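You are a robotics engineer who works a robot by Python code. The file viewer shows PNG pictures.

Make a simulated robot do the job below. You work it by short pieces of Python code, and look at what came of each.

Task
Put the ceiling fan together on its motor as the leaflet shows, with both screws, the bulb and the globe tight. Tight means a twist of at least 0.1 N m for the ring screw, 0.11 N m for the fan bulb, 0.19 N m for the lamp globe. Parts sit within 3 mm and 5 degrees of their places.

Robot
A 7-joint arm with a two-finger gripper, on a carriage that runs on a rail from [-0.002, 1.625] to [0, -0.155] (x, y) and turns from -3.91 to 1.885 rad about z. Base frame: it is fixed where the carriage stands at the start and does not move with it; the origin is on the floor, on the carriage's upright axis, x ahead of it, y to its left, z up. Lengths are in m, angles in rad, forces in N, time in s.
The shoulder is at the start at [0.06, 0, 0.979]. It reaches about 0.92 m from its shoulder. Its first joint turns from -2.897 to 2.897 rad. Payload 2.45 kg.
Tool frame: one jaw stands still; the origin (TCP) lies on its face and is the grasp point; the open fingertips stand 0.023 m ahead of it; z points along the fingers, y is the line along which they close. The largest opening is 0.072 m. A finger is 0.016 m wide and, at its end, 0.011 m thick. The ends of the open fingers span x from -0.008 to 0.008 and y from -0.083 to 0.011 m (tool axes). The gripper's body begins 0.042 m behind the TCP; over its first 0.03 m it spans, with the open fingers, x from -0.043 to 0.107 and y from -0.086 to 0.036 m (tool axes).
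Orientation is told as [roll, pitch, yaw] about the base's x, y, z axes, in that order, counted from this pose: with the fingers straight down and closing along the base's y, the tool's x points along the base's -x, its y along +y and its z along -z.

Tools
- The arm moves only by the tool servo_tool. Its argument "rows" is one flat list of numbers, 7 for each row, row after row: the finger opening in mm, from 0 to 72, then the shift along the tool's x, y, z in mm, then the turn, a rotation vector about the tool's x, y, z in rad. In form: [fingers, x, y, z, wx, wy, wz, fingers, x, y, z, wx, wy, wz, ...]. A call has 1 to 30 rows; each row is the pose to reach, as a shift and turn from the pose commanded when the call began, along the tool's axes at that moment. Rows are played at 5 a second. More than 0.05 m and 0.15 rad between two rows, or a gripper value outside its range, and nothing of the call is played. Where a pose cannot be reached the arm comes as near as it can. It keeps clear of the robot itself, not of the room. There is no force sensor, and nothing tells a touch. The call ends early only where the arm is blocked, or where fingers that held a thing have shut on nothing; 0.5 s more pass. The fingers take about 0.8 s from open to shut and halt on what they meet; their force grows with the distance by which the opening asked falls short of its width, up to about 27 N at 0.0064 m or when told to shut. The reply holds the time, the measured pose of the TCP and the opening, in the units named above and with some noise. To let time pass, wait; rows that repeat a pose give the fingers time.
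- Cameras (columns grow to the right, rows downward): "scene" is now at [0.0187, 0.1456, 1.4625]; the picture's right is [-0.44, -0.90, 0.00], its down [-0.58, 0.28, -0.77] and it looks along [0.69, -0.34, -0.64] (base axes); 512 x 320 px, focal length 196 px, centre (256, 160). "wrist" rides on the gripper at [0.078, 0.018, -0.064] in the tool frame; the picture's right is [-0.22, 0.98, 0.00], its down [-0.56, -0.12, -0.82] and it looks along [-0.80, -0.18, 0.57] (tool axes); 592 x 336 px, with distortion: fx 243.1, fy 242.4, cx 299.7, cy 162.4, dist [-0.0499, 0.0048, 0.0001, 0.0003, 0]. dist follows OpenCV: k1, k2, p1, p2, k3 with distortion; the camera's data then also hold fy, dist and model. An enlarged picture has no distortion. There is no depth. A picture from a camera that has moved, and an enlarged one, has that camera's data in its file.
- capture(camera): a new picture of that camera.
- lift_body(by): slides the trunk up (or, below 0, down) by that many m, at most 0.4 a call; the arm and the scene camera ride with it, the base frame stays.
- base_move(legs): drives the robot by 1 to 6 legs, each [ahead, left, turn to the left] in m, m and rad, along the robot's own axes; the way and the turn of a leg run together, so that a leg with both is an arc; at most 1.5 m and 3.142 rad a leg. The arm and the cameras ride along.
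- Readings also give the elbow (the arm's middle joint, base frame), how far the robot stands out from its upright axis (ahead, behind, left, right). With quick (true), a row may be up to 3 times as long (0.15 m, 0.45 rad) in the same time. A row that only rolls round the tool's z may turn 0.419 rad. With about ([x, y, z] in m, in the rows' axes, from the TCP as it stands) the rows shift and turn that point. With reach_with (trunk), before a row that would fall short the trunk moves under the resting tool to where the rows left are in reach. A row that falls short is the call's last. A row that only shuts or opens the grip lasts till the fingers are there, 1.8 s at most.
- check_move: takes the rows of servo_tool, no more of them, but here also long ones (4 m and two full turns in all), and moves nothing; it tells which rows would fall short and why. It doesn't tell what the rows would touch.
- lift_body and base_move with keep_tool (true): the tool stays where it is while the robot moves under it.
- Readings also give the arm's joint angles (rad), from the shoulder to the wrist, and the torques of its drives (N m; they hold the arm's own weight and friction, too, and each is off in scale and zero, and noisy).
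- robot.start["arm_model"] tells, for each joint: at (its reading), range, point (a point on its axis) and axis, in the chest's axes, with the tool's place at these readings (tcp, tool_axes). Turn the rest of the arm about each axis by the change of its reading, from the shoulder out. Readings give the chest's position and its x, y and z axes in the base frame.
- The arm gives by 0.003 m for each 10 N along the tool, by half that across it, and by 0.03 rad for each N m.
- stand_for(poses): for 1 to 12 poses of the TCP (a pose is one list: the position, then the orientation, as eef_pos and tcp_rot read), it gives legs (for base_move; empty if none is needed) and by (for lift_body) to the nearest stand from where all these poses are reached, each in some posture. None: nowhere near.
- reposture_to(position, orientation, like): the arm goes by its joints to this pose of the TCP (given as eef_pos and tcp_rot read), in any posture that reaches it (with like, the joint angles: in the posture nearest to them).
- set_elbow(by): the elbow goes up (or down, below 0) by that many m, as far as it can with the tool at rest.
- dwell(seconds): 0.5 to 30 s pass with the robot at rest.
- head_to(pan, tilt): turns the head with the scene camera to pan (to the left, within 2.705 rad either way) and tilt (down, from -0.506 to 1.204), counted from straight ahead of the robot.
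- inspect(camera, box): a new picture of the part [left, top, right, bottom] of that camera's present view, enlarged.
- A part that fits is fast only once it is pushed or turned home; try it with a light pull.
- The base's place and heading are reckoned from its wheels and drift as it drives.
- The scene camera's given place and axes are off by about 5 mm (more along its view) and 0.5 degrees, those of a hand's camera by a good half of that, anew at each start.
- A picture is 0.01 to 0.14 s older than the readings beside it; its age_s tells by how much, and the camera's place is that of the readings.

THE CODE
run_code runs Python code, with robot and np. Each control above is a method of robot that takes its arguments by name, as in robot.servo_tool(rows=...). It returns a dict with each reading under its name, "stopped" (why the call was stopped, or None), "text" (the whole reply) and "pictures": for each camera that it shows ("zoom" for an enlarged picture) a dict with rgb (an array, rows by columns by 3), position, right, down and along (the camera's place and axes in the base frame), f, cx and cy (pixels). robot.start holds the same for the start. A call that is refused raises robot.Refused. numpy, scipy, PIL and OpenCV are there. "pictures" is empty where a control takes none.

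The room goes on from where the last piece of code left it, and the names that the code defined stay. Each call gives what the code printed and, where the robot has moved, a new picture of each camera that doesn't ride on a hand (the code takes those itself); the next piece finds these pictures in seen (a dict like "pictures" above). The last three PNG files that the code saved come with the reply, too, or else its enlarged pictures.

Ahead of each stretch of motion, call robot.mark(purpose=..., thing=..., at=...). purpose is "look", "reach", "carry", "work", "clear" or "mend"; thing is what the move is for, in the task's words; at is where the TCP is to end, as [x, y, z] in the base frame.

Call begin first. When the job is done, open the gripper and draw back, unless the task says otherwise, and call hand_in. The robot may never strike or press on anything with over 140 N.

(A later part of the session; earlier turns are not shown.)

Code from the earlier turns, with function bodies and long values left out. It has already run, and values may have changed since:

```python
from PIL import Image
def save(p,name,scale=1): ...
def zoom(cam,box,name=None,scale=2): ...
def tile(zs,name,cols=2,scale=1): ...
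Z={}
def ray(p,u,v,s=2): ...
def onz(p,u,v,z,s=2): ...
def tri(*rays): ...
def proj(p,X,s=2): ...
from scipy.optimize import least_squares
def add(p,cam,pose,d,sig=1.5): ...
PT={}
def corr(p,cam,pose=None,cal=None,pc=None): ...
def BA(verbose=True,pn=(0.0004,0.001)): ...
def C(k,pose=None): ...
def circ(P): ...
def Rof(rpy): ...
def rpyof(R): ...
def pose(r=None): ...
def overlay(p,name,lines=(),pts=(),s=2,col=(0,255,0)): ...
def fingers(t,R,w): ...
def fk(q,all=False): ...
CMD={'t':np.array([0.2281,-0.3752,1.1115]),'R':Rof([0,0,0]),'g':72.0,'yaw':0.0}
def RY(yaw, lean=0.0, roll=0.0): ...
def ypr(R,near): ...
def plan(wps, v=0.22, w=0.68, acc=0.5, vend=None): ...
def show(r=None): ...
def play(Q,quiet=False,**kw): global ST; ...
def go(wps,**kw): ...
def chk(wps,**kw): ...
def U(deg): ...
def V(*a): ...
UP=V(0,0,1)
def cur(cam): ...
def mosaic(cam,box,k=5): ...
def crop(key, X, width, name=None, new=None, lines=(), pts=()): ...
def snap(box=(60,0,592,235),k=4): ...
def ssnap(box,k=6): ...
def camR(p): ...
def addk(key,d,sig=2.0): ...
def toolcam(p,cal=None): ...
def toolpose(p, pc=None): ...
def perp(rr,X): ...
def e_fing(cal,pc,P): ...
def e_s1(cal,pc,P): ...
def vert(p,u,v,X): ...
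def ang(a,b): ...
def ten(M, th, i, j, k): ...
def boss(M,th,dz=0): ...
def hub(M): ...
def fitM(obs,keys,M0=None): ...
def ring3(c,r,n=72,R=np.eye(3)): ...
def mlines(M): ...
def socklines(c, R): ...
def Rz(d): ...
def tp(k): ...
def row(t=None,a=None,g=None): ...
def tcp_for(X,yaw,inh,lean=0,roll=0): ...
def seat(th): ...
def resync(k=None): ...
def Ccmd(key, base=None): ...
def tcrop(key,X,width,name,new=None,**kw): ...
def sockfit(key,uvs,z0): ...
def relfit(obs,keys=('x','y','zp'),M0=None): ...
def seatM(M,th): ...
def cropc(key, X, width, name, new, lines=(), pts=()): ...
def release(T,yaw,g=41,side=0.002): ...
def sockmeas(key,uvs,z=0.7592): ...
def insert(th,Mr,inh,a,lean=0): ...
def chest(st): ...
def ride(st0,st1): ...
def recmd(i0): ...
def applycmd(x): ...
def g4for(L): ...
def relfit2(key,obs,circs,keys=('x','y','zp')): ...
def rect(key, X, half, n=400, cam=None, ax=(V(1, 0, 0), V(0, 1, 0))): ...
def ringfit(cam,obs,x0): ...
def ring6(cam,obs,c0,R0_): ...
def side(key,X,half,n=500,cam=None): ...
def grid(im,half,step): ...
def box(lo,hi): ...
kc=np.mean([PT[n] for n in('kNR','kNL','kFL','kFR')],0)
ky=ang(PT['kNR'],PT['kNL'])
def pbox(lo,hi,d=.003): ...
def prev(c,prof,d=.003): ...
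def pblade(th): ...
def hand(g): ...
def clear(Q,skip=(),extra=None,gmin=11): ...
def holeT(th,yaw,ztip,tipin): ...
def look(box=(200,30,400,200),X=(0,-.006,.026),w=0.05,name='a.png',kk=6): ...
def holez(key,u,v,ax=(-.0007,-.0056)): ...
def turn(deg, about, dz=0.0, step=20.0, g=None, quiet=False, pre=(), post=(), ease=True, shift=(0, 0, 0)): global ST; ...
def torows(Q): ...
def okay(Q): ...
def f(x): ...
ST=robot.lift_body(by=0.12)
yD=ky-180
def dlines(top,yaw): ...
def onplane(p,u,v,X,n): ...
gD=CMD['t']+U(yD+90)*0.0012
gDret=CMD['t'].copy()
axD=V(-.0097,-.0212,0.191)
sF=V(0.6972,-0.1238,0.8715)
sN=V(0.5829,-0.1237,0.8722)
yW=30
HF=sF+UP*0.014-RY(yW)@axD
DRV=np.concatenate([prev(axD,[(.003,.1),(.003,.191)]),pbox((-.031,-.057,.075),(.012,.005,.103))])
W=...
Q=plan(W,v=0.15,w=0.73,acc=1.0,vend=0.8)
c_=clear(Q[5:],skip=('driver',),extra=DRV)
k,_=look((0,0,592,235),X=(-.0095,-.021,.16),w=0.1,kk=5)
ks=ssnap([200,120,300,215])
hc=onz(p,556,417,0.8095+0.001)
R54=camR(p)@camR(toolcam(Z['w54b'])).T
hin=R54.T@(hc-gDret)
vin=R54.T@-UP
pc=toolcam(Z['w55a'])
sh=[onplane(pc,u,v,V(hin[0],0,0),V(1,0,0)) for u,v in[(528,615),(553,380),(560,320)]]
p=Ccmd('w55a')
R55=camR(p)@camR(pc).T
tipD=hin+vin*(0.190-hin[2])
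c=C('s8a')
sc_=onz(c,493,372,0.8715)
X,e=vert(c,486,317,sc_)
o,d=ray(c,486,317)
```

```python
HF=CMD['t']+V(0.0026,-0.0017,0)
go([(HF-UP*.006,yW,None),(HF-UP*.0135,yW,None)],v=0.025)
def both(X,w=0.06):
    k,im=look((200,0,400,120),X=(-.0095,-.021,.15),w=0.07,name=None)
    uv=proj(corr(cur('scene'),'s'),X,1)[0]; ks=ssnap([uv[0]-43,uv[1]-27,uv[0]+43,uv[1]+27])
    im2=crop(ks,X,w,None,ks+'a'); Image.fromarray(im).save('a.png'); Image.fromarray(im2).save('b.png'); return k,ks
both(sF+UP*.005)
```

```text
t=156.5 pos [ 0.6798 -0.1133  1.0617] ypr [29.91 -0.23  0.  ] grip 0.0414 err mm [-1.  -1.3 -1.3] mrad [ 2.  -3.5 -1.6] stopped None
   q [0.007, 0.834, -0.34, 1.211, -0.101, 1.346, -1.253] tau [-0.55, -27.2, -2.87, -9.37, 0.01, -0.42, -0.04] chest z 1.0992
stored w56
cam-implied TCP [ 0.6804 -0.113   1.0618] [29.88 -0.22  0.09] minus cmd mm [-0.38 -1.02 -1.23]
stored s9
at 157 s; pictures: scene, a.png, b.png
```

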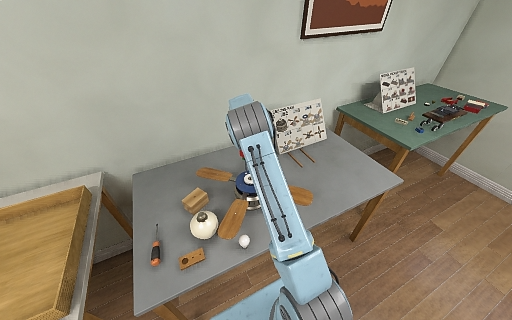

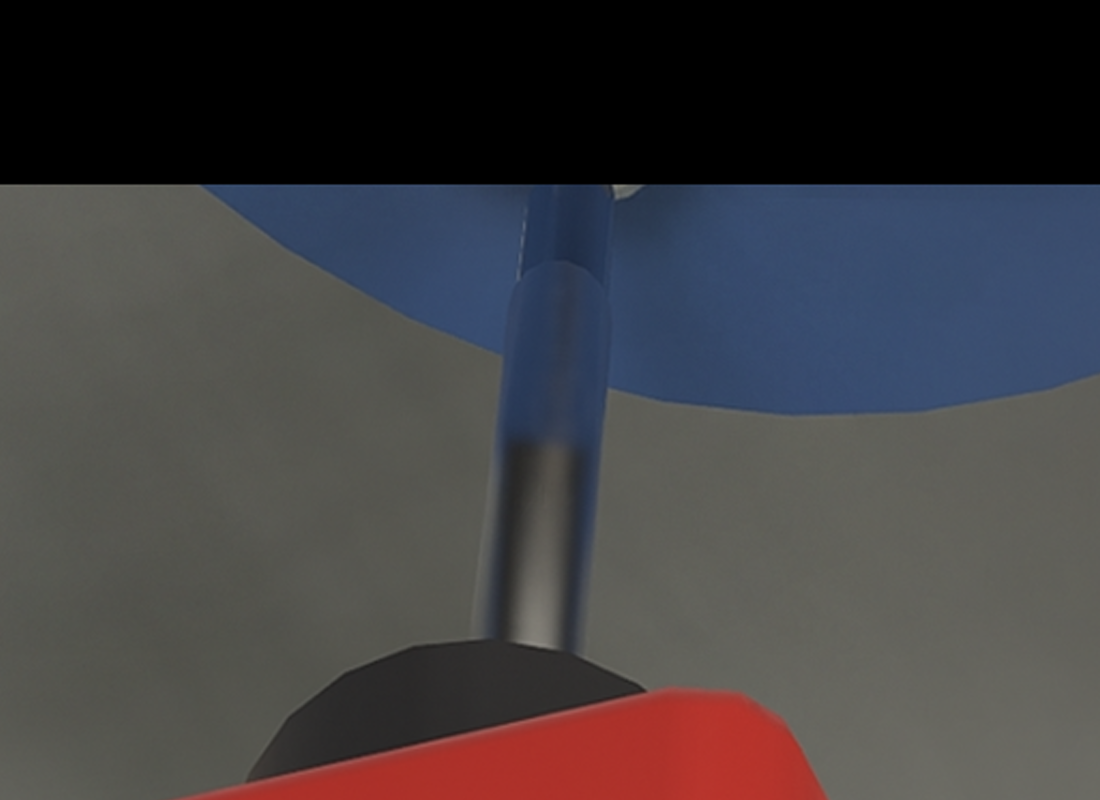

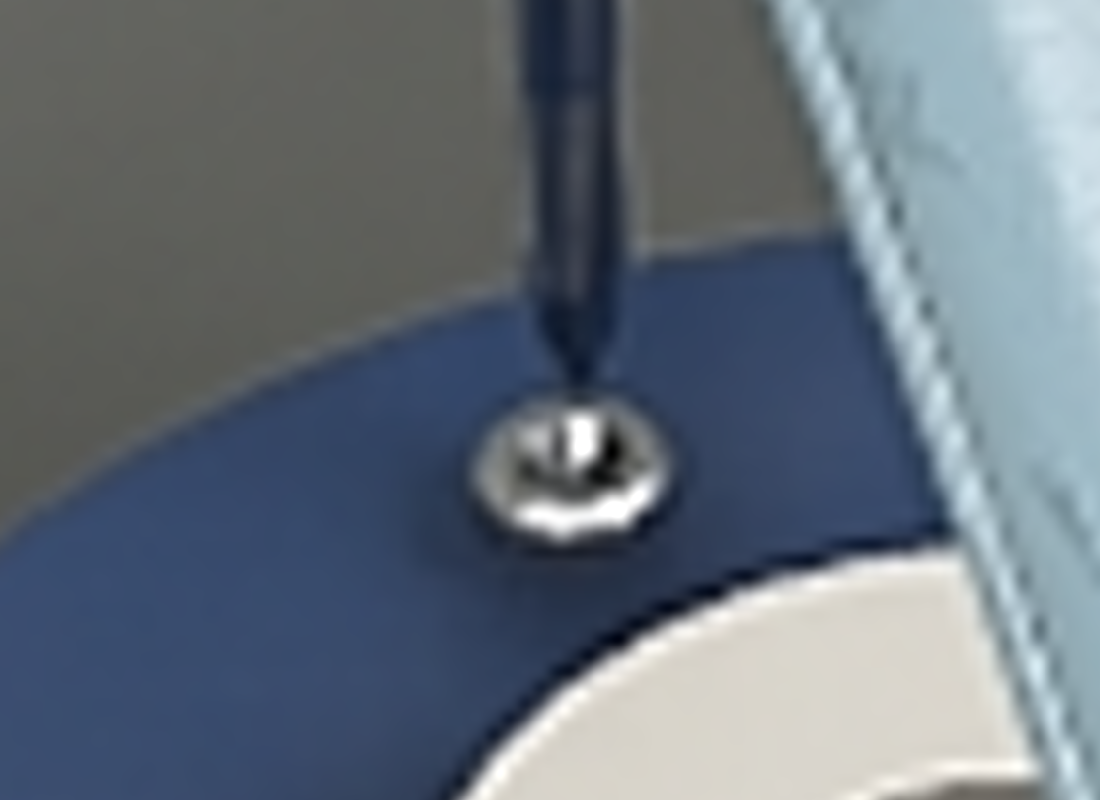

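```python
def rimfit(key,uvs,zz,th):
    p=Ccmd(key); R_=camR(p)@camR(toolcam(Z[key])).T
    P=np.array([onz(p,u,v,zz) for u,v in uvs]); s=least_squares(lambda c:np.linalg.norm(P[:,:2]-c,axis=1)-.0754,[.64,-.124])
    sc=s.x+U(th+.3)[:2]*.057; tp_=Z[Z[key]['pose']]['cmd']['t']+R_@tipD
    print('centre',s.x,(s.fun*1000).round(1),'screw - tip mm',(sc-tp_[:2])*1000); return sc-tp_[:2]
tipD=V(-.0092,-.0205,.187)
rimfit('w56a',[(200,185),(287,247),(408,318),(497,354),(612,388),(663,401),(795,415),(925,410),(1050,389),(1098,374)],0.8678,0)
```

```text
centre [ 0.6423 -0.1239] [-0.  -0.   0.1 -0.  -0.1  0.   0.  -0.   0.1 -0. ] screw - tip mm [-0.1132  1.1421]
at 157 s; pictures: none, as the robot has not moved
```

```python
HF=CMD['t']+V(-0.0007,0.0013,0)
robot.mark(purpose='work',thing='ring screw',at=(HF-UP*.01).tolist())
play([row(HF-UP*z/1000,yW) for z in(1,3,5,6.5,7.5)])
both(sF+UP*.005)
```

```text
t=157.6 pos [ 0.6797 -0.1121  1.0561] ypr [29.91 -0.23  0.11] grip 0.0414 err mm [-0.4 -1.4  0.6] mrad [ 3.7 -2.5 -1.6] stopped None
   q [0.007, 0.838, -0.337, 1.225, -0.093, 1.325, -1.25] tau [-0.09, -25.17, -2.41, -8.75, -0.02, -0.55, -0.04] chest z 1.0993
stored w57
cam-implied TCP [ 0.6784 -0.1128  1.0559] [29.86 -0.27  0.17] minus cmd mm [-1.67 -2.14  0.42]
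stored s10
at 158 s; pictures: scene, a.png, b.png
```

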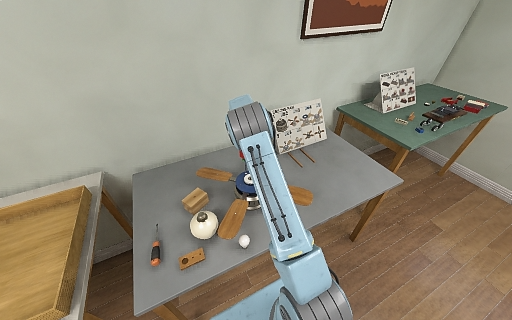

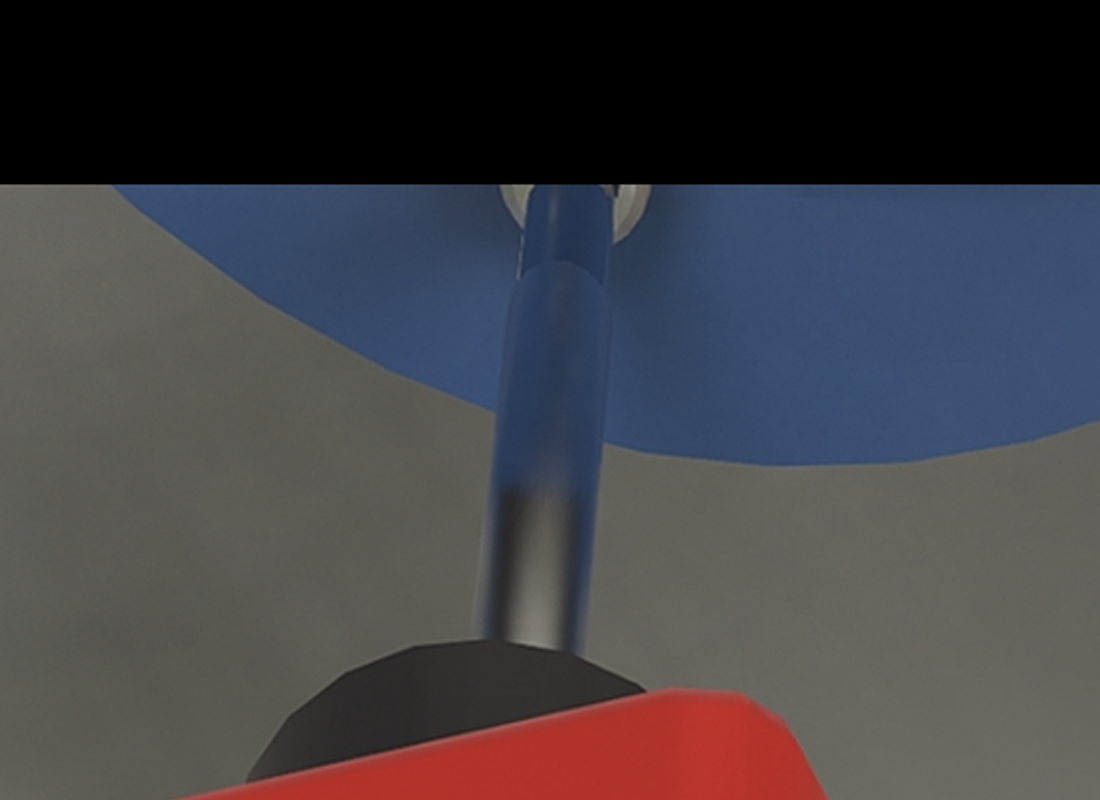

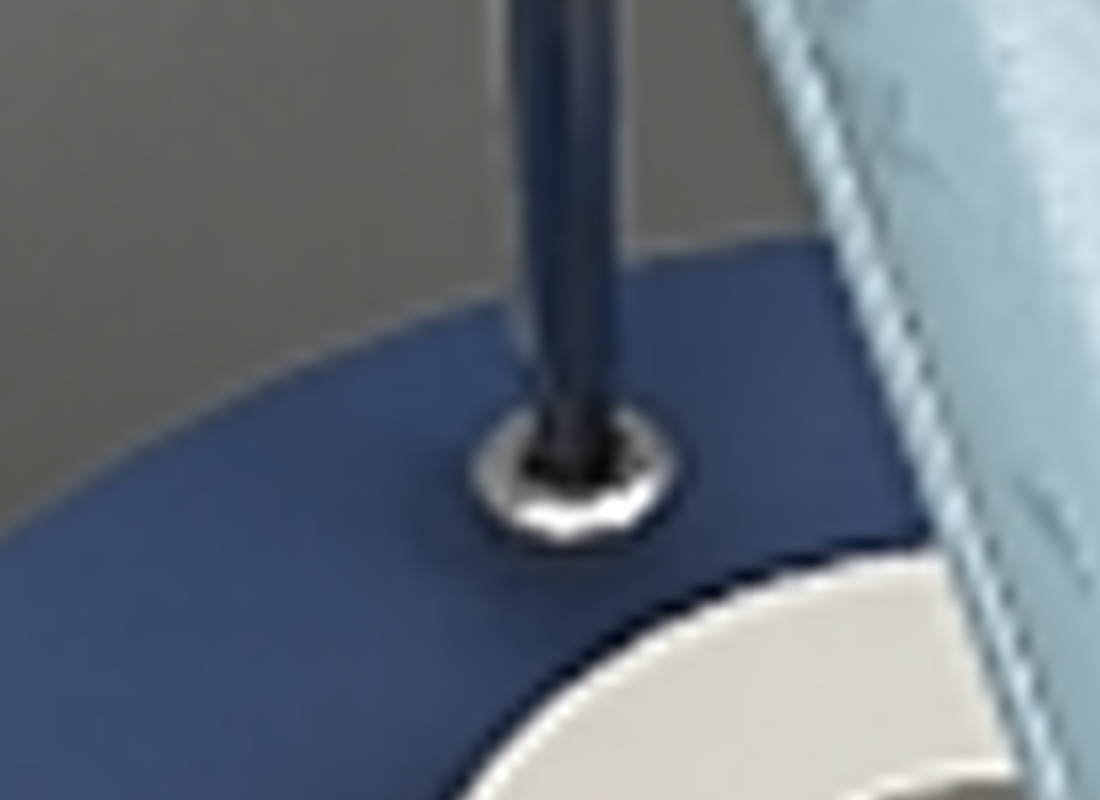

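```python
play([row(HF-UP*z/1000,yW) for z in(9,10.5,11)])
both(sF+UP*.005)
```

```text
t=158.5 pos [ 0.6796 -0.1118  1.0558] ypr [29.91 -0.23  0.11] grip 0.0414 err mm [-0.5 -1.1  3.8] mrad [ 3.7 -2.5 -1.6] stopped None
   q [0.007, 0.838, -0.335, 1.223, -0.093, 1.325, -1.248] tau [0.15, -20.71, -1.96, -6.62, -0.12, -0.78, -0.07] chest z 1.0993
stored w58
cam-implied TCP [ 0.6784 -0.1128  1.0554] [29.88 -0.25  0.12] minus cmd mm [-1.66 -2.08  3.41]
stored s11
at 162 s; pictures: scene, a.png, b.png
```

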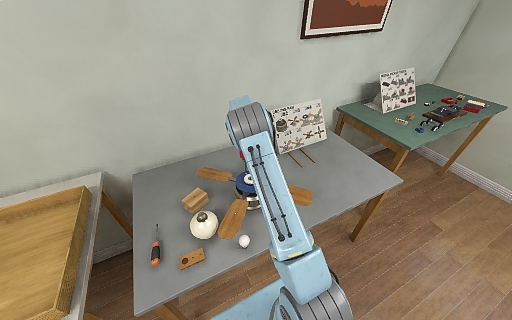

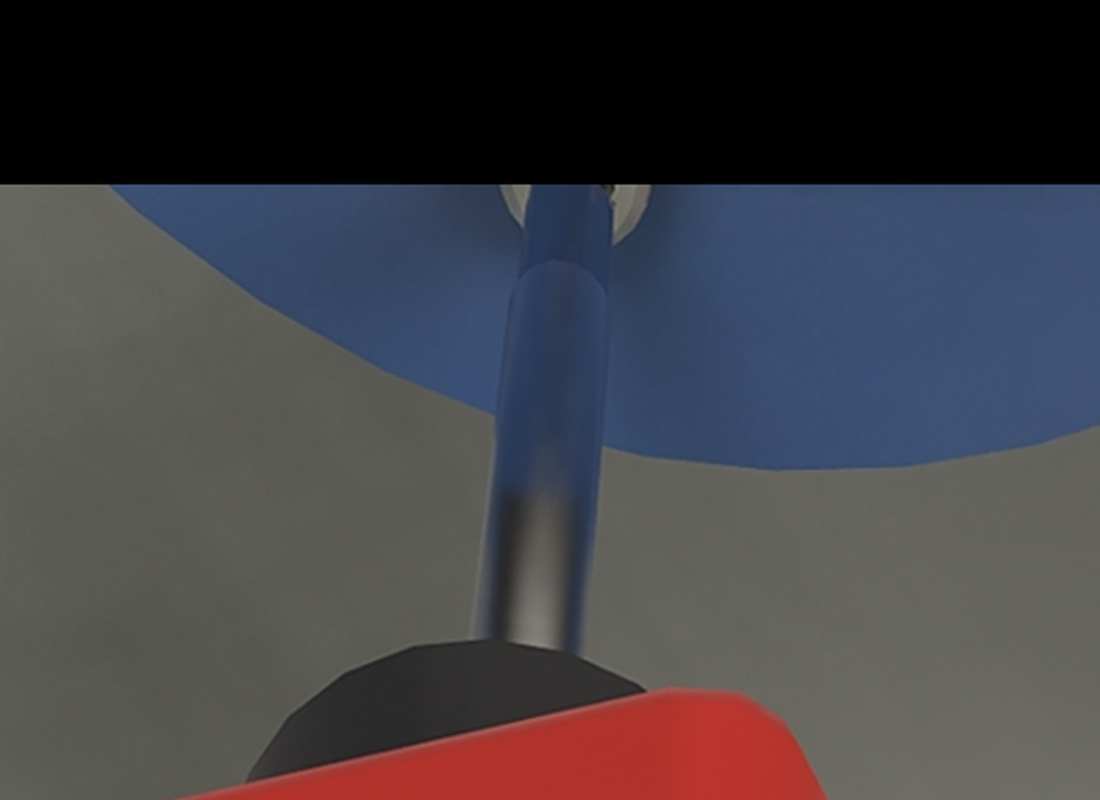

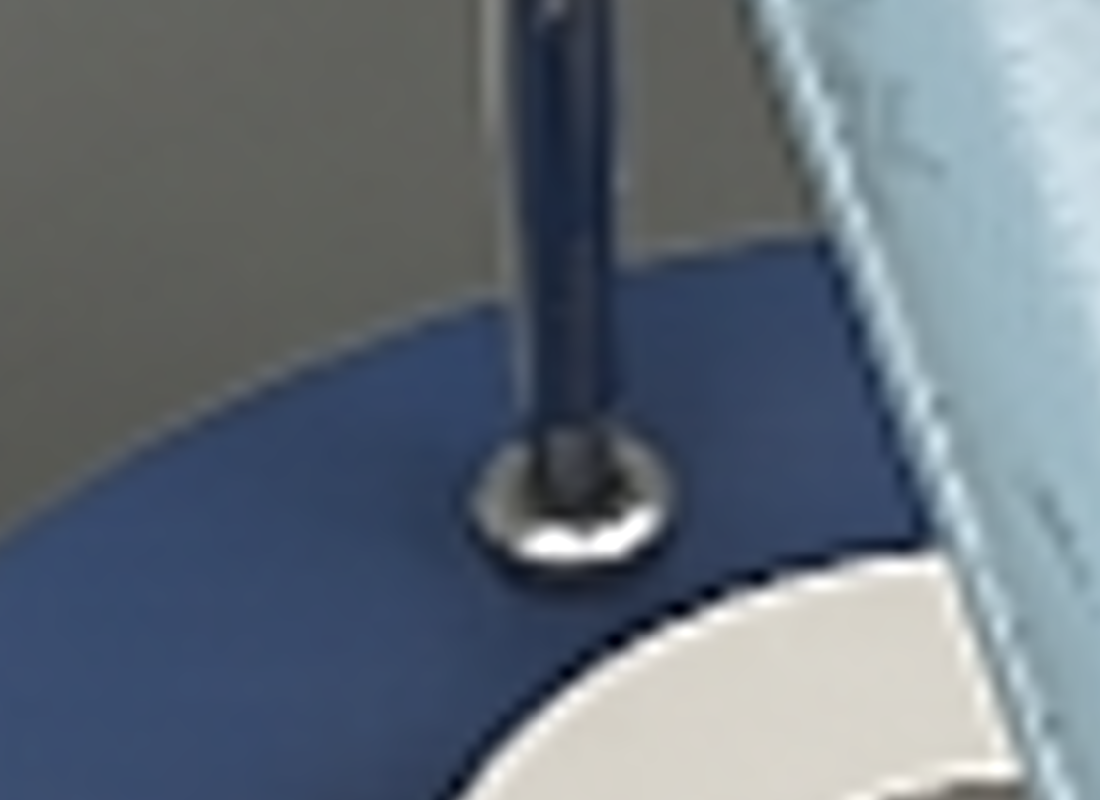

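```python
play([row(HF-UP*z/1000,yW) for z in(12,12.7,13)])
def wait(s):
    global ST
    ST=robot.dwell(seconds=s); t,R=pose(); print('t',ST['time'],'z',ST['eef_pos'][2],'fk z',round(fk(ST['joint angles'])[0][2]+ST['chest position'][2],4),'yaw',ypr(R,CMD['yaw'])[0].round(2),'q7',ST['joint angles'][6],'tau',ST['joint torques'])
wait(0.7)
play([row(HF-UP*z/1000,yW) for z in(13.5,14,14.5)])
for i in range(4): wait(0.5)
both(sF+UP*.005)
```

```text
t=165.6 pos [ 0.6793 -0.112   1.0523] ypr [29.91 -0.29 -0.  ] grip 0.0414 err mm [-0.8 -1.3  2.3] mrad [ 2.5 -4.3 -1.6] stopped None
   q [0.007, 0.84, -0.335, 1.23, -0.087, 1.311, -1.244] tau [-0.38, -21.84, -2.69, -7.46, -0.18, -0.51, -0.03] chest z 1.0992
t 166.4 z 1.0504 fk z 1.0514 yaw 29.91 q7 -1.244 tau [-0.79, -24.28, -2.97, -7.7, 0.0, -0.48, -0.06]
t=167.2 pos [ 0.6786 -0.1115  1.0502] ypr [30.14 -0.11  0.11] grip 0.0414 err mm [-1.5 -0.8  1.7] mrad [ 2.7 -0.7  2.4] stopped None
   q [0.009, 0.843, -0.333, 1.227, -0.089, 1.314, -1.248] tau [-0.11, -22.29, -2.25, -7.74, -0.05, -0.73, 0.02] chest z 1.0992
t 167.8 z 1.05 fk z 1.0508 yaw 30.42 q7 -1.253 tau [-0.03, -22.59, -2.36, -7.7, -0.02, -0.5, 0.23]
t 168.5 z 1.05 fk z 1.0506 yaw 31.11 q7 -1.262 tau [-0.14, -22.6, -2.47, -7.43, 0.1, -0.28, 0.31]
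t 169.1 z 1.05 fk z 1.0496 yaw 30.25 q7 -1.251 tau [-0.25, -22.64, -2.43, -7.2, 0.08, -0.56, 0.14]
t 169.6 z 1.05 fk z 1.0506 yaw 31.0 q7 -1.262 tau [0.18, -22.56, -2.67, -7.37, 0.14, -0.21, 0.32]
stored w59
cam-implied TCP [ 0.6782 -0.1105  1.0508] [31.01 -0.11  0.19] minus cmd mm [-1.92  0.23  2.3 ]
stored s12
at 170 s; pictures: scene, a.png, b.png
```

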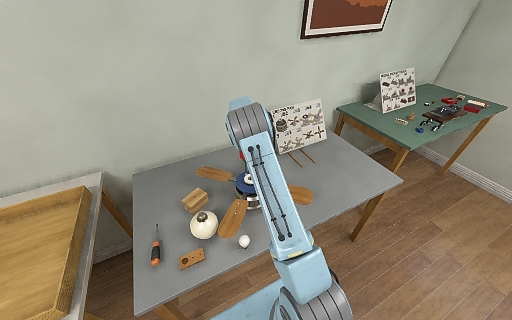

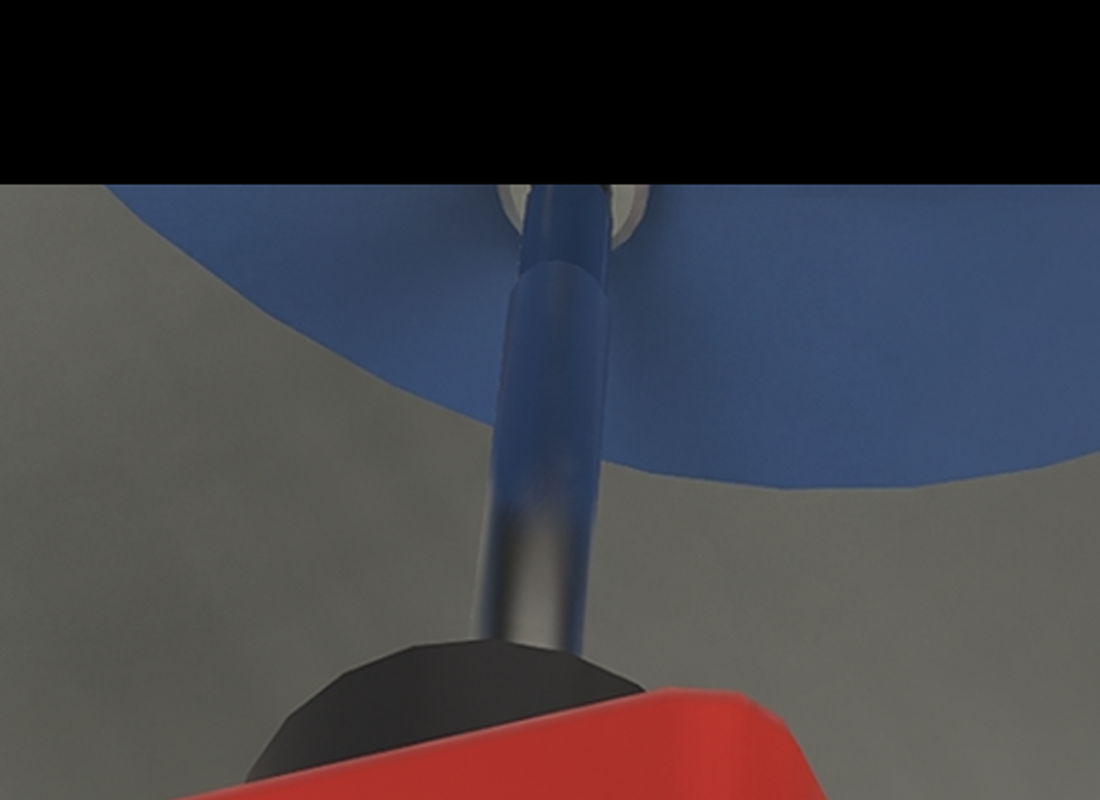

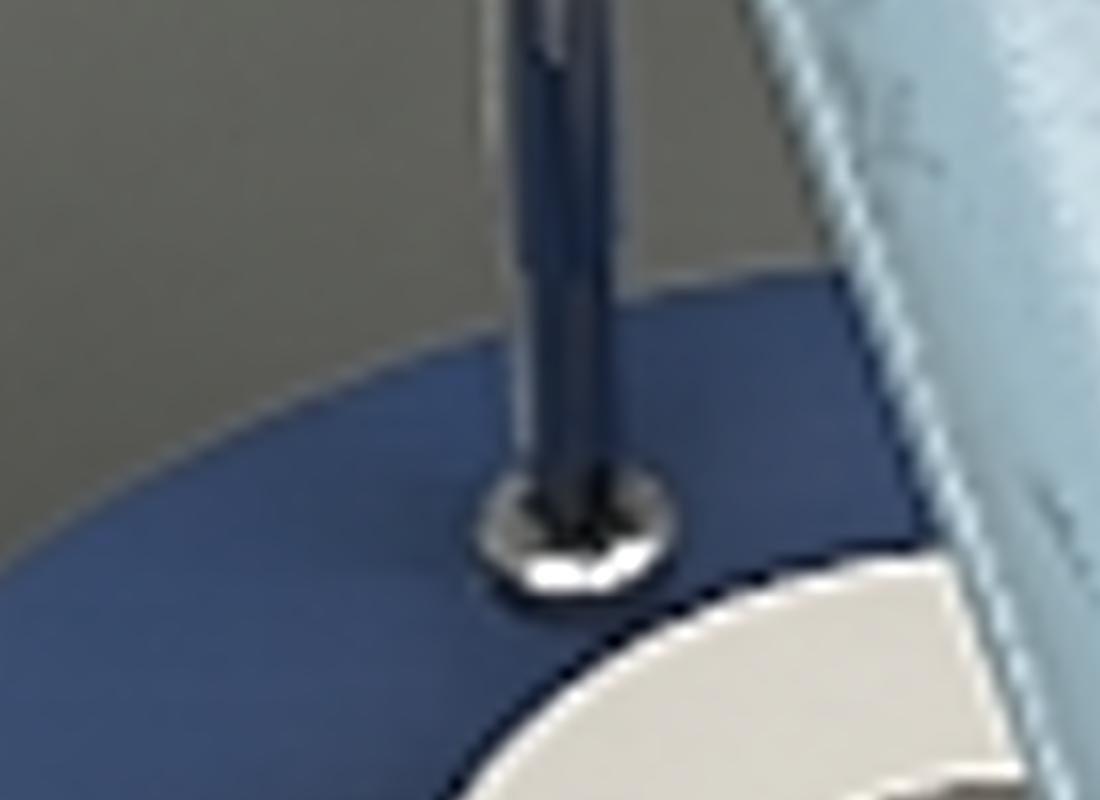

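```python
HN=HF+V(-0.114,-0.0006,0.0005); t0_=CMD['t'].copy()
robot.mark(purpose='reach',thing='ring screw',at=(HN-UP*.006).tolist())
W=[(t0_+UP*.022,yW,None),(t0_+V(-.02,0,.04),yW,None),(V(HN[0]+.02,HN[1],t0_[2]+.04),yW,None),(HN+UP*.012,yW,None),(HN,yW,None)]
Q=plan(W,v=0.13,acc=0.35,vend=1.0); print(clear(Q[2:-2],skip=('driver',),extra=prev(tipD,[(.003,.1),(.003,.185)])))
play(Q)
k,_=look((100,0,500,140),X=(-.03,-.021,.17),w=0.16,kk=5)
zoom('scene',[190,130,330,225],'b.png');
```

```text
{'motor': 19}
t=171.8 pos [ 0.5659 -0.1114  1.0623] ypr [29.91 -0.17  0.06] grip 0.0414 err mm [-0.2 -0.1 -1.2] mrad [ 2.4 -2.1 -1.6] stopped None
   q [-0.035, 0.576, -0.367, 1.724, -0.019, 1.035, -1.236] tau [-0.6, -21.6, -2.26, -8.6, 0.0, -0.37, -0.05] chest z 1.0995
stored w60
cam-implied TCP [ 0.5658 -0.1137  1.063 ] [29.78 -0.32  0.17] minus cmd mm [-0.28 -2.43 -0.51]
at 172 s; pictures: scene, a.png, b.png
```

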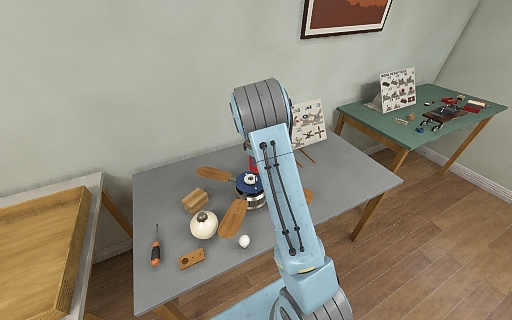

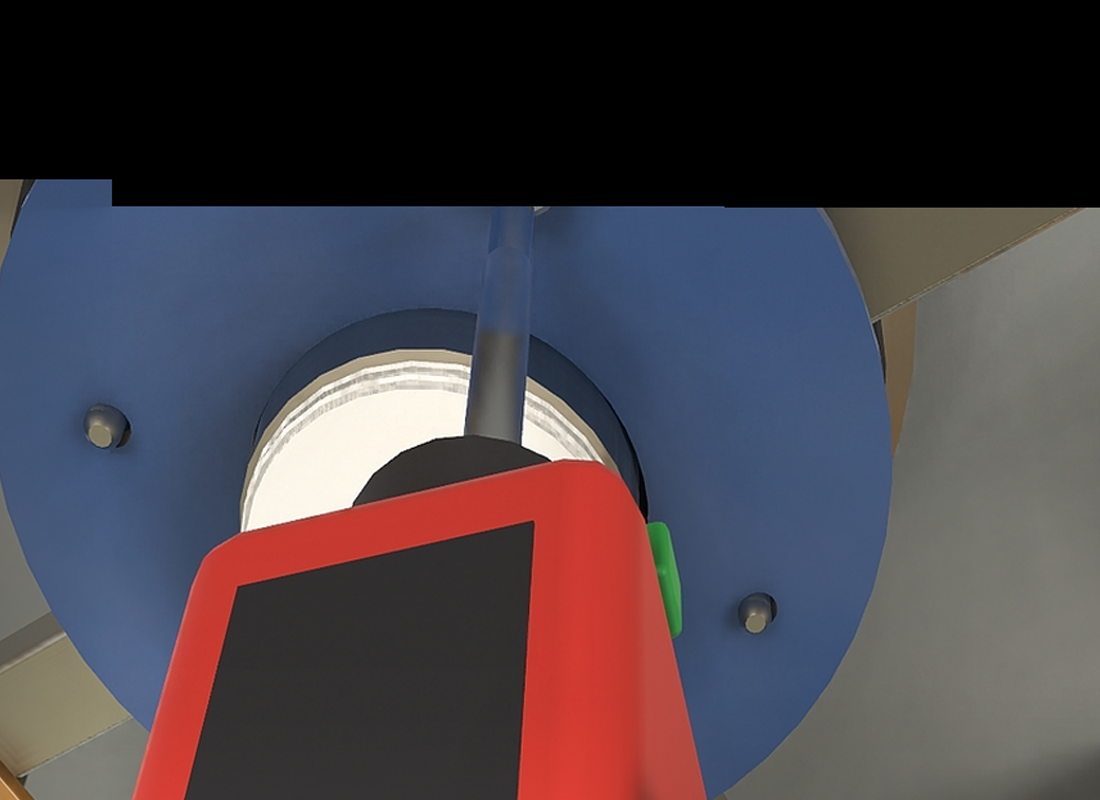

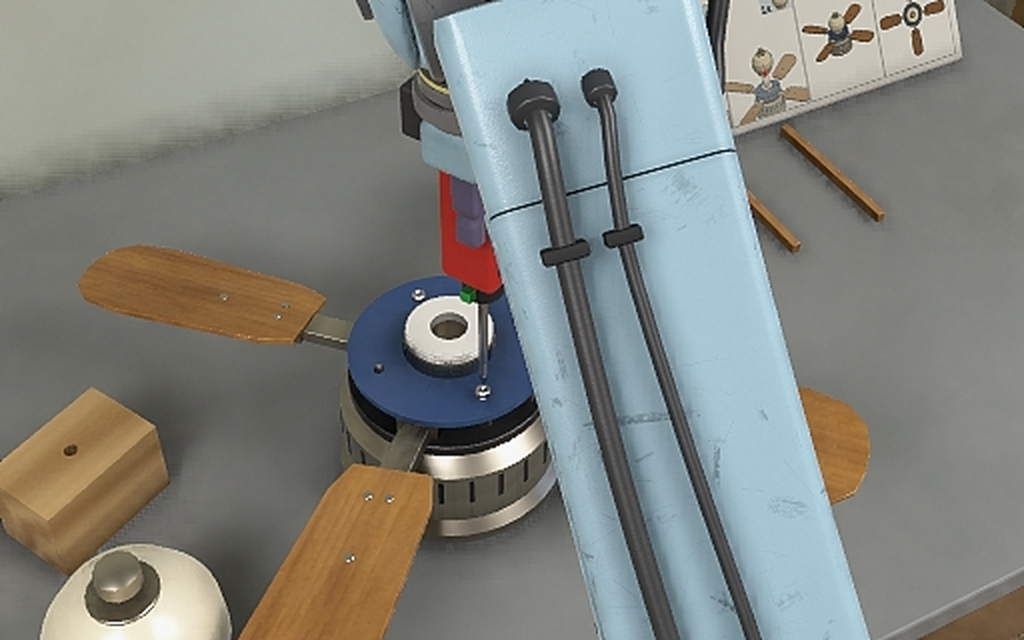

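```python
Mr=relfit([('w60a',boss,(-90,.0098),100,436),('w60a',boss,(90,.0098),756,622)],('x','y','zp','yaw'))
p=Ccmd('w60a'); R_=camR(p)@camR(toolcam(Z['w60a'])).T
print('boss - tip',(boss(Mr,180)-CMD['t']-R_@tipD)*1000)
print('seated reference'); rimfit('w57a',[(112,185),(140,211),(263,300),(388,370),(493,411),(604,442),(645,453),(778,466),(912,462),(1035,440)],0.8662,0)
both(sN+UP*.005)
```

```text
rel {'x': 0.64086, 'y': -0.12321, 'zp': 0.84113, 'yaw': 0.35048} res [-0.  0.  0.  0.]
boss - tip [ -0.9678   0.3644 -15.7607]
seated reference
centre [ 0.6429 -0.1233] [-0.   0.1  0.   0.1 -0.1 -0.2  0.  -0.   0.1  0. ] screw - tip mm [1.2994 0.1323]
stored w61
cam-implied TCP [ 0.5658 -0.1137  1.063 ] [29.78 -0.32  0.17] minus cmd mm [-0.28 -2.43 -0.51]
stored s13
at 172 s; pictures: a.png, b.png
```

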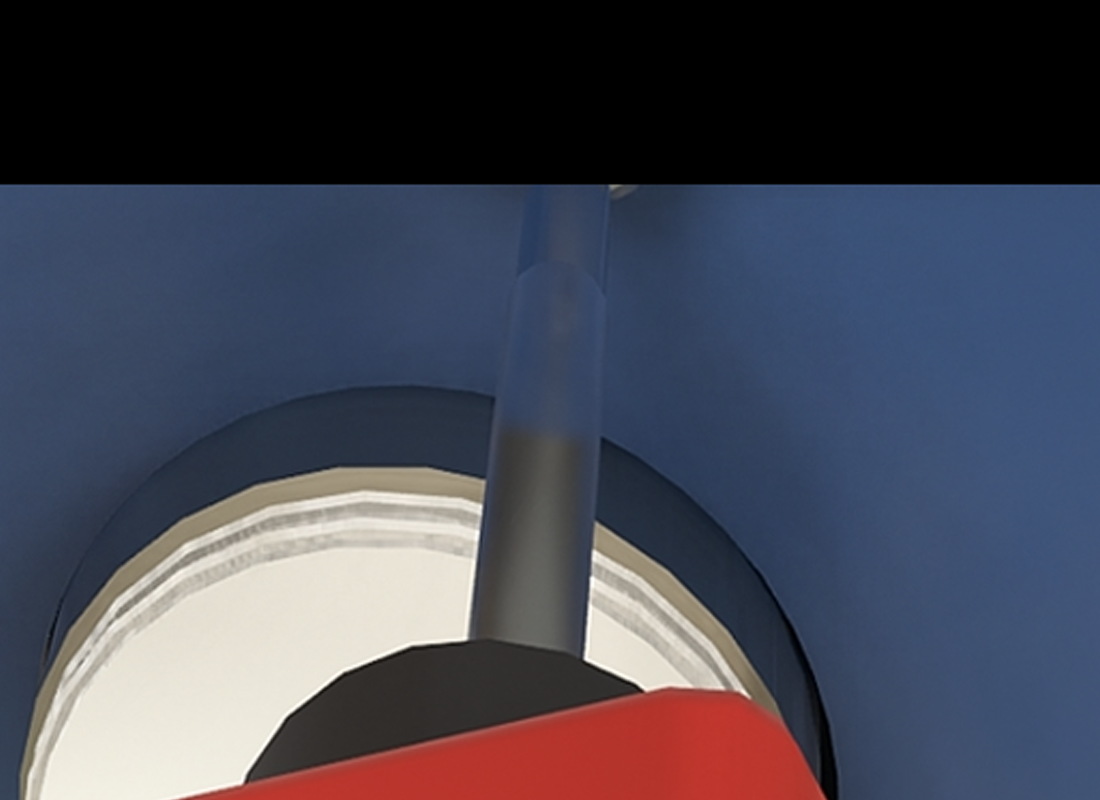

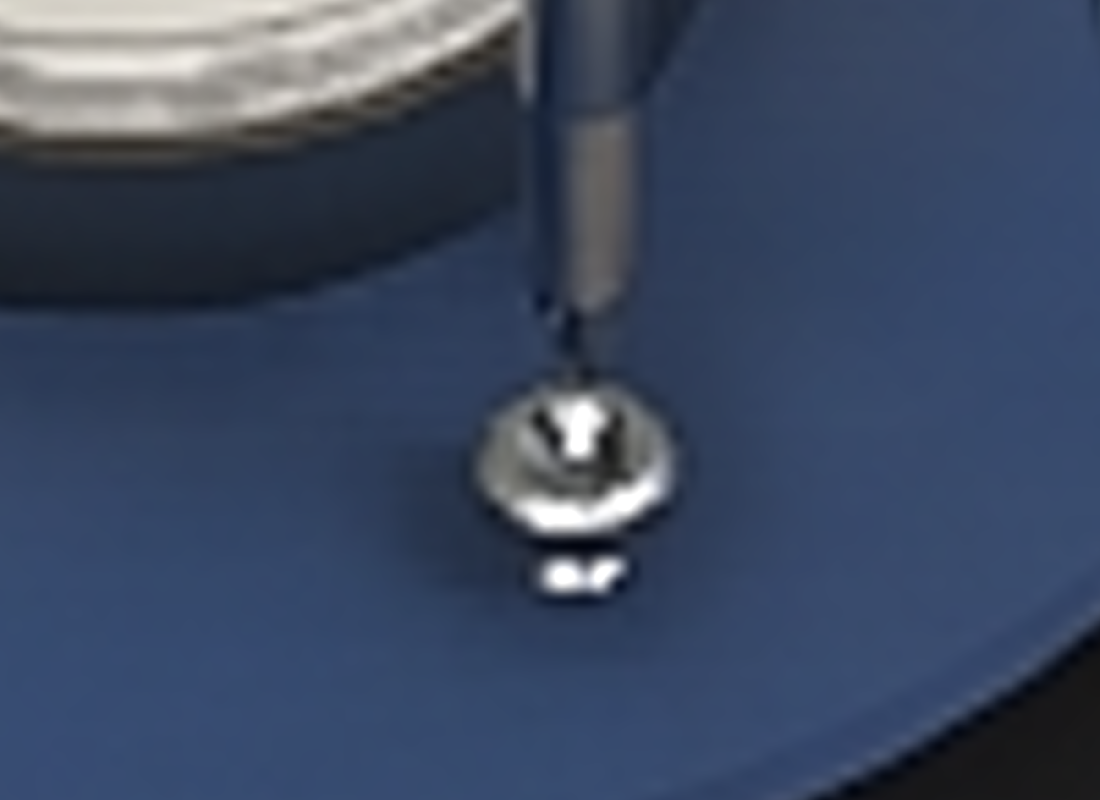

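```python
HN=CMD['t']+V(-0.0011,0.0009,0)
robot.mark(purpose='work',thing='ring screw',at=(HN-UP*.012).tolist())
play([row(HN-UP*z/1000,yW) for z in[1,3,5,6.5,8,9.3,10.3]+list(np.linspace(10.6,15,17))])
n=0
for i in range(8):
    wait(0.5)
    n+=ST['joint torques'][6]>0.12
    if n>=2: break
if n>=2: play([row(HN-UP*z/1000,yW) for z in(11,5)])
both(sN+UP*.005)
```

```text
t=176.7 pos [ 0.5643 -0.1113  1.052 ] ypr [29.91 -0.29 -0.06] grip 0.0414 err mm [-0.7 -0.9  3.5] mrad [ 1.6 -4.8 -1.6] stopped None
   q [-0.033, 0.588, -0.36, 1.742, -0.003, 1.0, -1.229] tau [-0.8, -16.16, -1.78, -5.69, 0.03, -0.62, 0.04] chest z 1.0995
t 177.5 z 1.0514 fk z 1.0508 yaw 30.02 q7 -1.229 tau [-0.22, -17.54, -2.04, -6.67, -0.04, -0.29, -0.03]
t 178.1 z 1.0512 fk z 1.0503 yaw 30.25 q7 -1.23 tau [-0.29, -17.74, -1.87, -7.06, 0.02, -0.34, -0.01]
t 178.7 z 1.0511 fk z 1.0501 yaw 30.37 q7 -1.234 tau [-0.42, -17.96, -2.16, -6.92, 0.02, -0.17, 0.11]
t 179.4 z 1.051 fk z 1.0501 yaw 30.83 q7 -1.237 tau [-0.57, -17.94, -2.18, -6.09, 0.15, -0.29, 0.23]
t 180.0 z 1.051 fk z 1.0501 yaw 30.94 q7 -1.239 tau [-0.6, -17.78, -2.22, -6.77, 0.2, -0.13, 0.29]
t=180.9 pos [ 0.5655 -0.1111  1.0578] ypr [29.97 -0.11 -0.  ] grip 0.0414 err mm [ 0.5 -0.7 -0.7] mrad [ 1.  -1.7 -0.6] stopped None
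   q [-0.035, 0.581, -0.361, 1.733, -0.016, 1.021, -1.229] tau [-0.28, -21.69, -2.41, -8.91, -0.07, -0.19, -0.07] chest z 1.0995
stored w62
cam-implied TCP [ 0.5654 -0.1124  1.0575] [29.82 -0.12  0.04] minus cmd mm [ 0.38 -2.01 -1.05]
stored s14
at 181 s; pictures: scene, a.png, b.png
```

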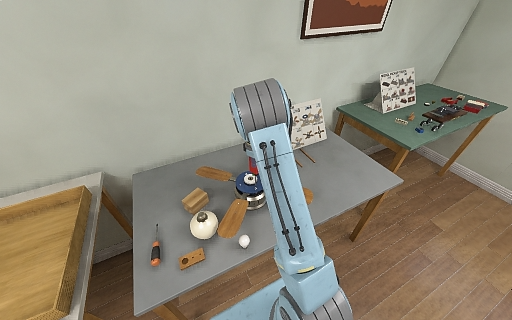

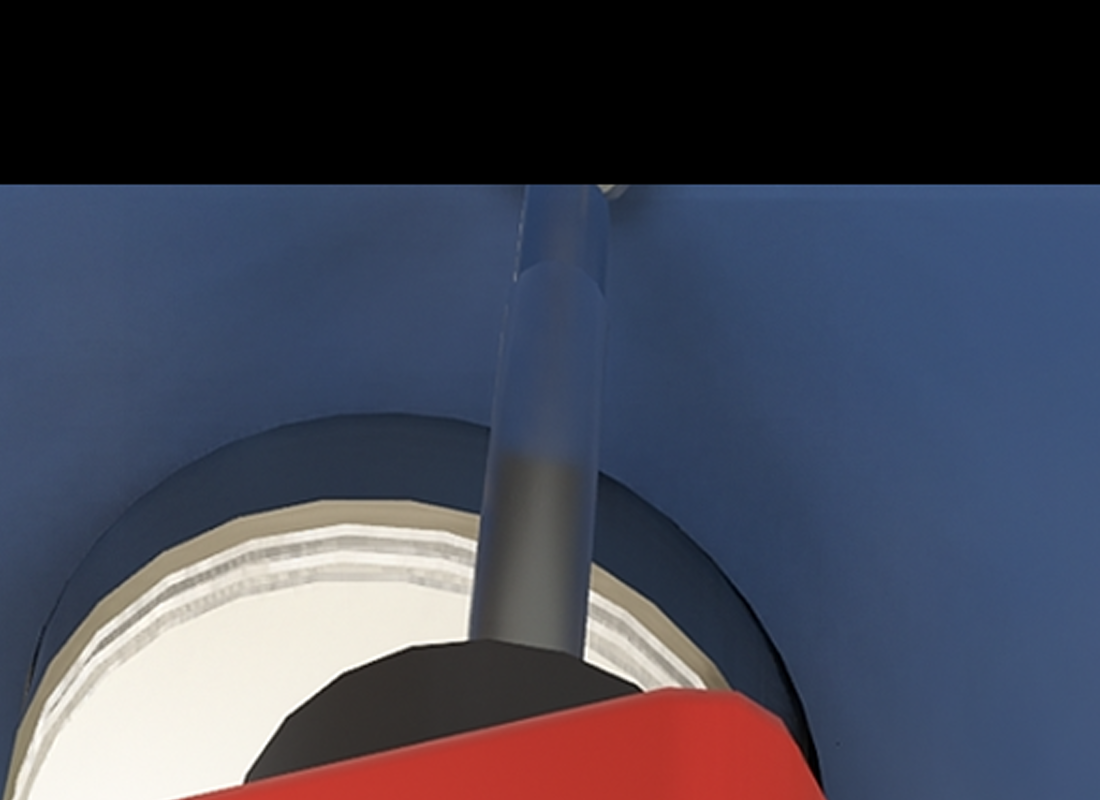

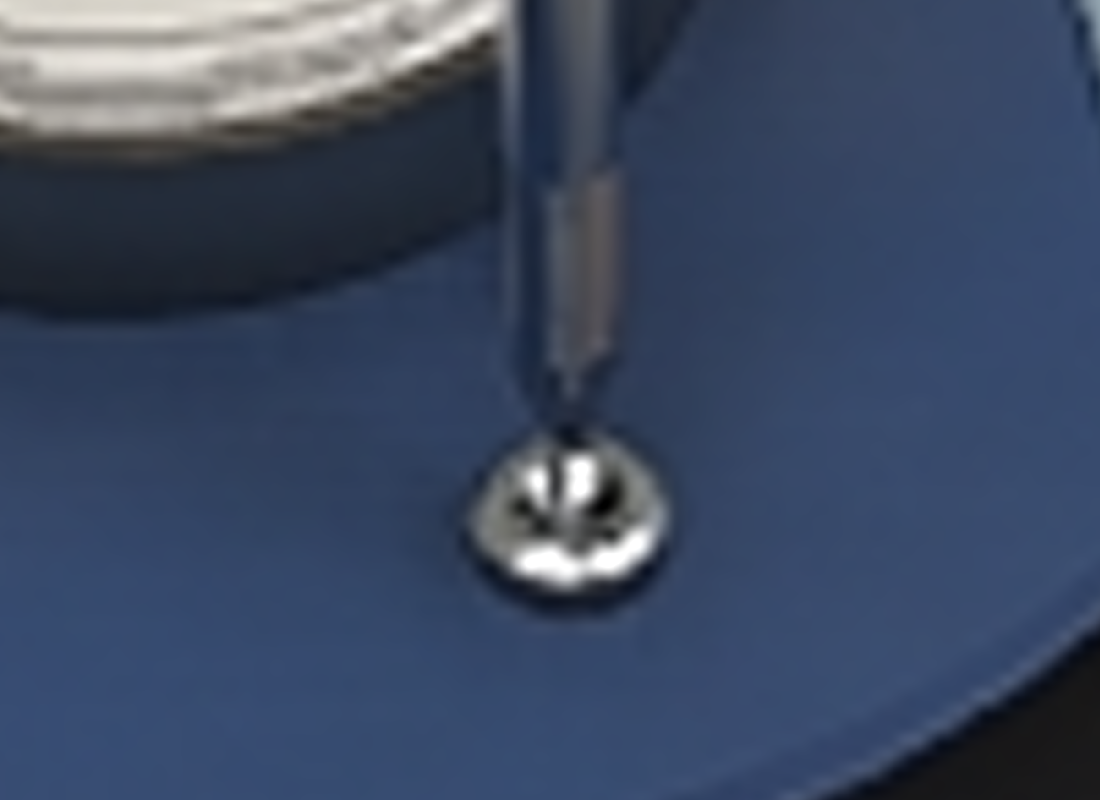

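```python
t0_=CMD['t'].copy(); HD=gDret+UP*0.073
robot.mark(purpose='carry',thing='screwdriver',at=gDret.tolist())
W=[(t0_+V(-.002,.002,.024),yW-2,None),(t0_+V(.015,.05,.036),yW-17,None),(V(.685,.09,1.085),yD+20,None),(HD+V(-.002,-.004,.035),yD+1,None),(HD,yD,None)]
Q=plan(W,v=0.17,w=0.73,acc=0.6,vend=1.0); c_=clear(Q[1:-2],skip=('driver',),extra=prev(tipD,[(.003,.1),(.003,.187)])); print(c_)
assert okay(Q) and min(c_.values())>=9; play(Q)
k,_=look((60,0,450,235),X=(-.0095,-.021,.16),w=0.12,kk=5)
zoom('scene',[130,120,270,230],'b.png');
```

```text
{'motor': 25, 'block': 23}
17 rows: every row is in reach
t=184.6 pos [0.7285 0.172  1.0026] ypr [-60.73   0.     0.34] grip 0.0414 err mm [-0.5  0.2 -2.4] mrad [ 2.9 -5.2 -1.9] stopped None
   q [-0.496, 1.143, -0.703, 0.867, 0.202, 1.552, 0.567] tau [-0.92, -30.59, -6.05, -8.26, -0.1, 0.18, -0.13] chest z 1.0993
stored w63
cam-implied TCP [0.7286 0.1706 1.0036] [-60.75  -0.05   0.29] minus cmd mm [-0.34 -1.18 -1.43]
at 185 s; pictures: scene, a.png, b.png
```

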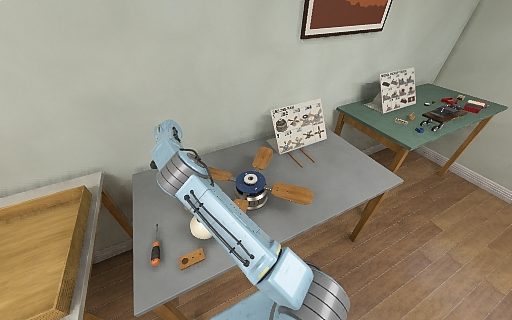

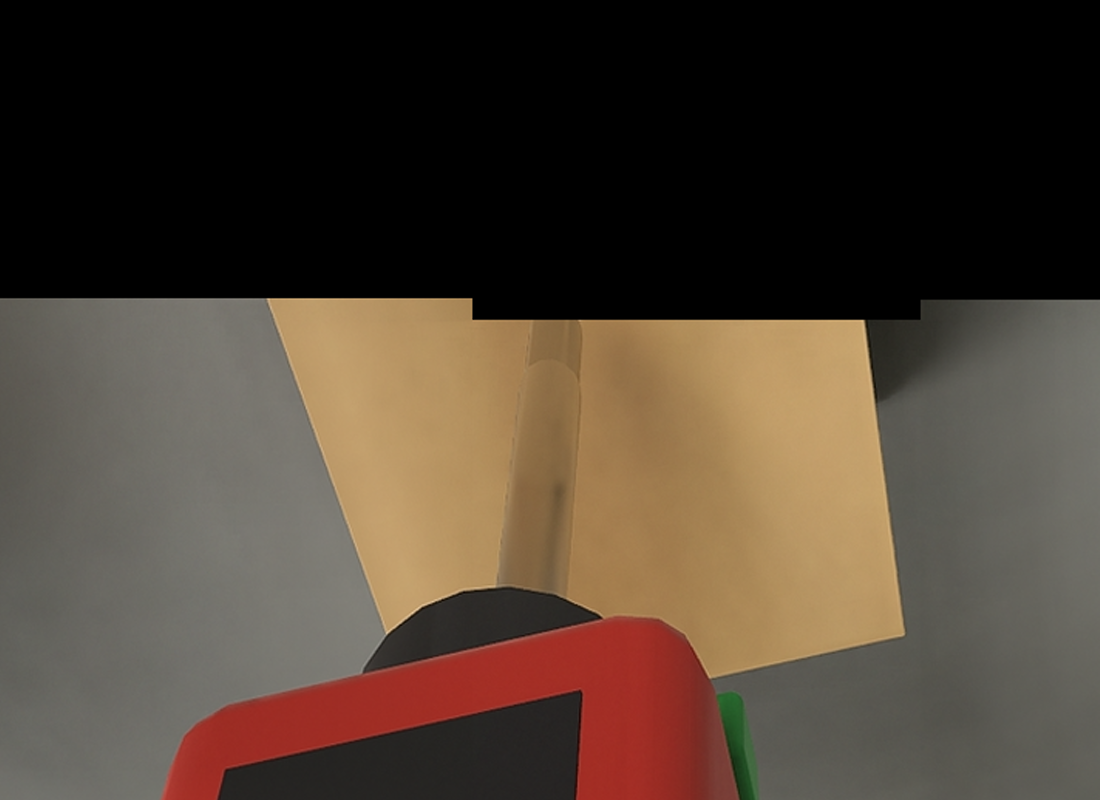

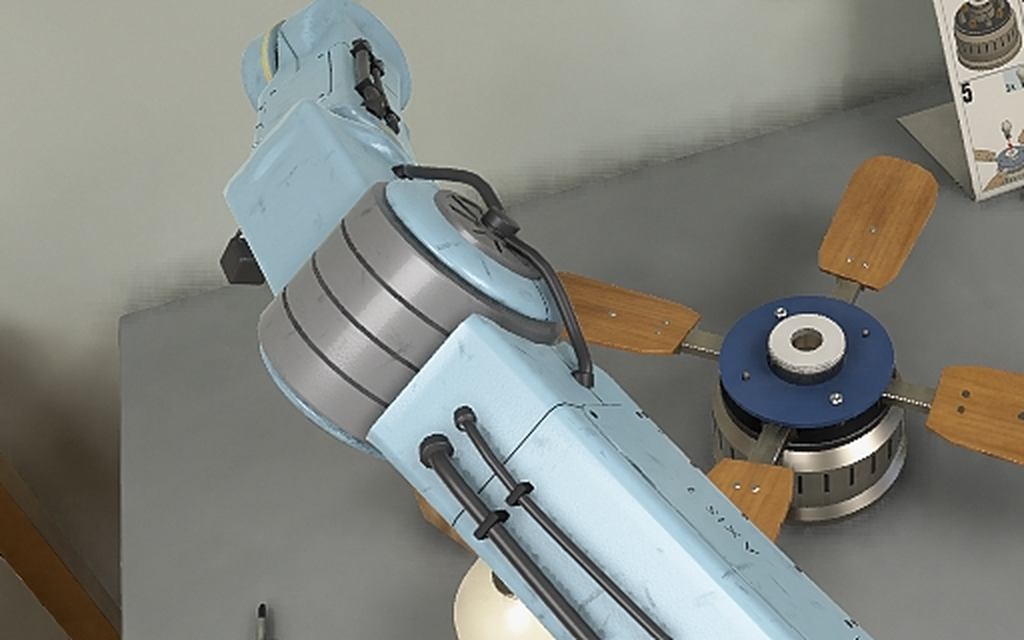

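```python
p0=Ccmd('w54a'); c0=onz(p0,799,260,0.8105); h0=onz(Ccmd('w54b'),556,417,0.8105)
p=Ccmd('w63a'); c1=onz(p,905,635,0.8113); R_=camR(p)@camR(toolcam(Z['w63a'])).T
print('corner',c0,c1,'width',(c1-onz(p,268,298,.8113))@U(ky-90),(c0-onz(p0,388,2,.8105))@U(ky-90))
sh=onplane(toolcam(Z['w63a']),555,340,V(-.0092,0,0),V(1,0,0)); print(sh)
d=c1+(h0-c0)-(CMD['t']+R_@V(-.0092,sh[1],.187)); print('hole - tip',d*1000)
assert np.linalg.norm(d[:2])<.003
HD2=CMD['t']+V(d[0],d[1],0); aD=(yD+0.1,0.1,-0.15)
fix=-(RY(*aD)-RY(yD))@tipD; HD2=HD2+V(fix[0],fix[1],0)
gE=V(HD2[0],HD2[1],gDret[2]-0.0003); print((gE-gDret)*1000)
go([(HD2-UP*.003,aD,None),(HD2-UP*.02,aD,None)],v=0.03)
if ST['joint torques'][1]<-28.5:
    go([(gE,aD,None)],v=0.07,vend=1.0)
k,_=look((60,0,450,235),X=(-.0095,-.021,.125),w=0.08,kk=5)
```

```text
corner [0.7719 0.125  0.8105] [0.7718 0.1249 0.8113] width 0.0695579875133678 0.06923821707920502
[-0.0092 -0.021   0.1742]
hole - tip [-0.1915  0.1181 -6.5938]
[ 0.3637  0.0982 -0.3   ]
t=186.1 pos [0.7287 0.1728 0.9826] ypr [-60.68   0.06  -0.29] grip 0.0414 err mm [-0.7  0.9 -2.4] mrad [-1.8  1.7 -2.7] stopped None
   q [-0.494, 1.171, -0.695, 0.869, 0.215, 1.525, 0.576] tau [-0.2, -30.34, -5.17, -8.11, -0.05, 0.2, -0.05] chest z 1.0993
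t=187.9 pos [0.7297 0.1718 0.9306] ypr [-60.56   0.06  -0.06] grip 0.0414 err mm [ 0.3 -0.1 -1.1] mrad [ 0.1 -1.8 -0.7] stopped None
   q [-0.503, 1.241, -0.705, 0.899, 0.311, 1.424, 0.583] tau [-0.91, -30.69, -6.35, -7.35, -0.05, 0.09, -0.02] chest z 1.0995
stored w64
cam-implied TCP [0.7283 0.1713 0.9317] [-60.61   0.22  -0.17] minus cmd mm [-1.01 -0.61 -0.05]
at 188 s; pictures: scene, a.png
```

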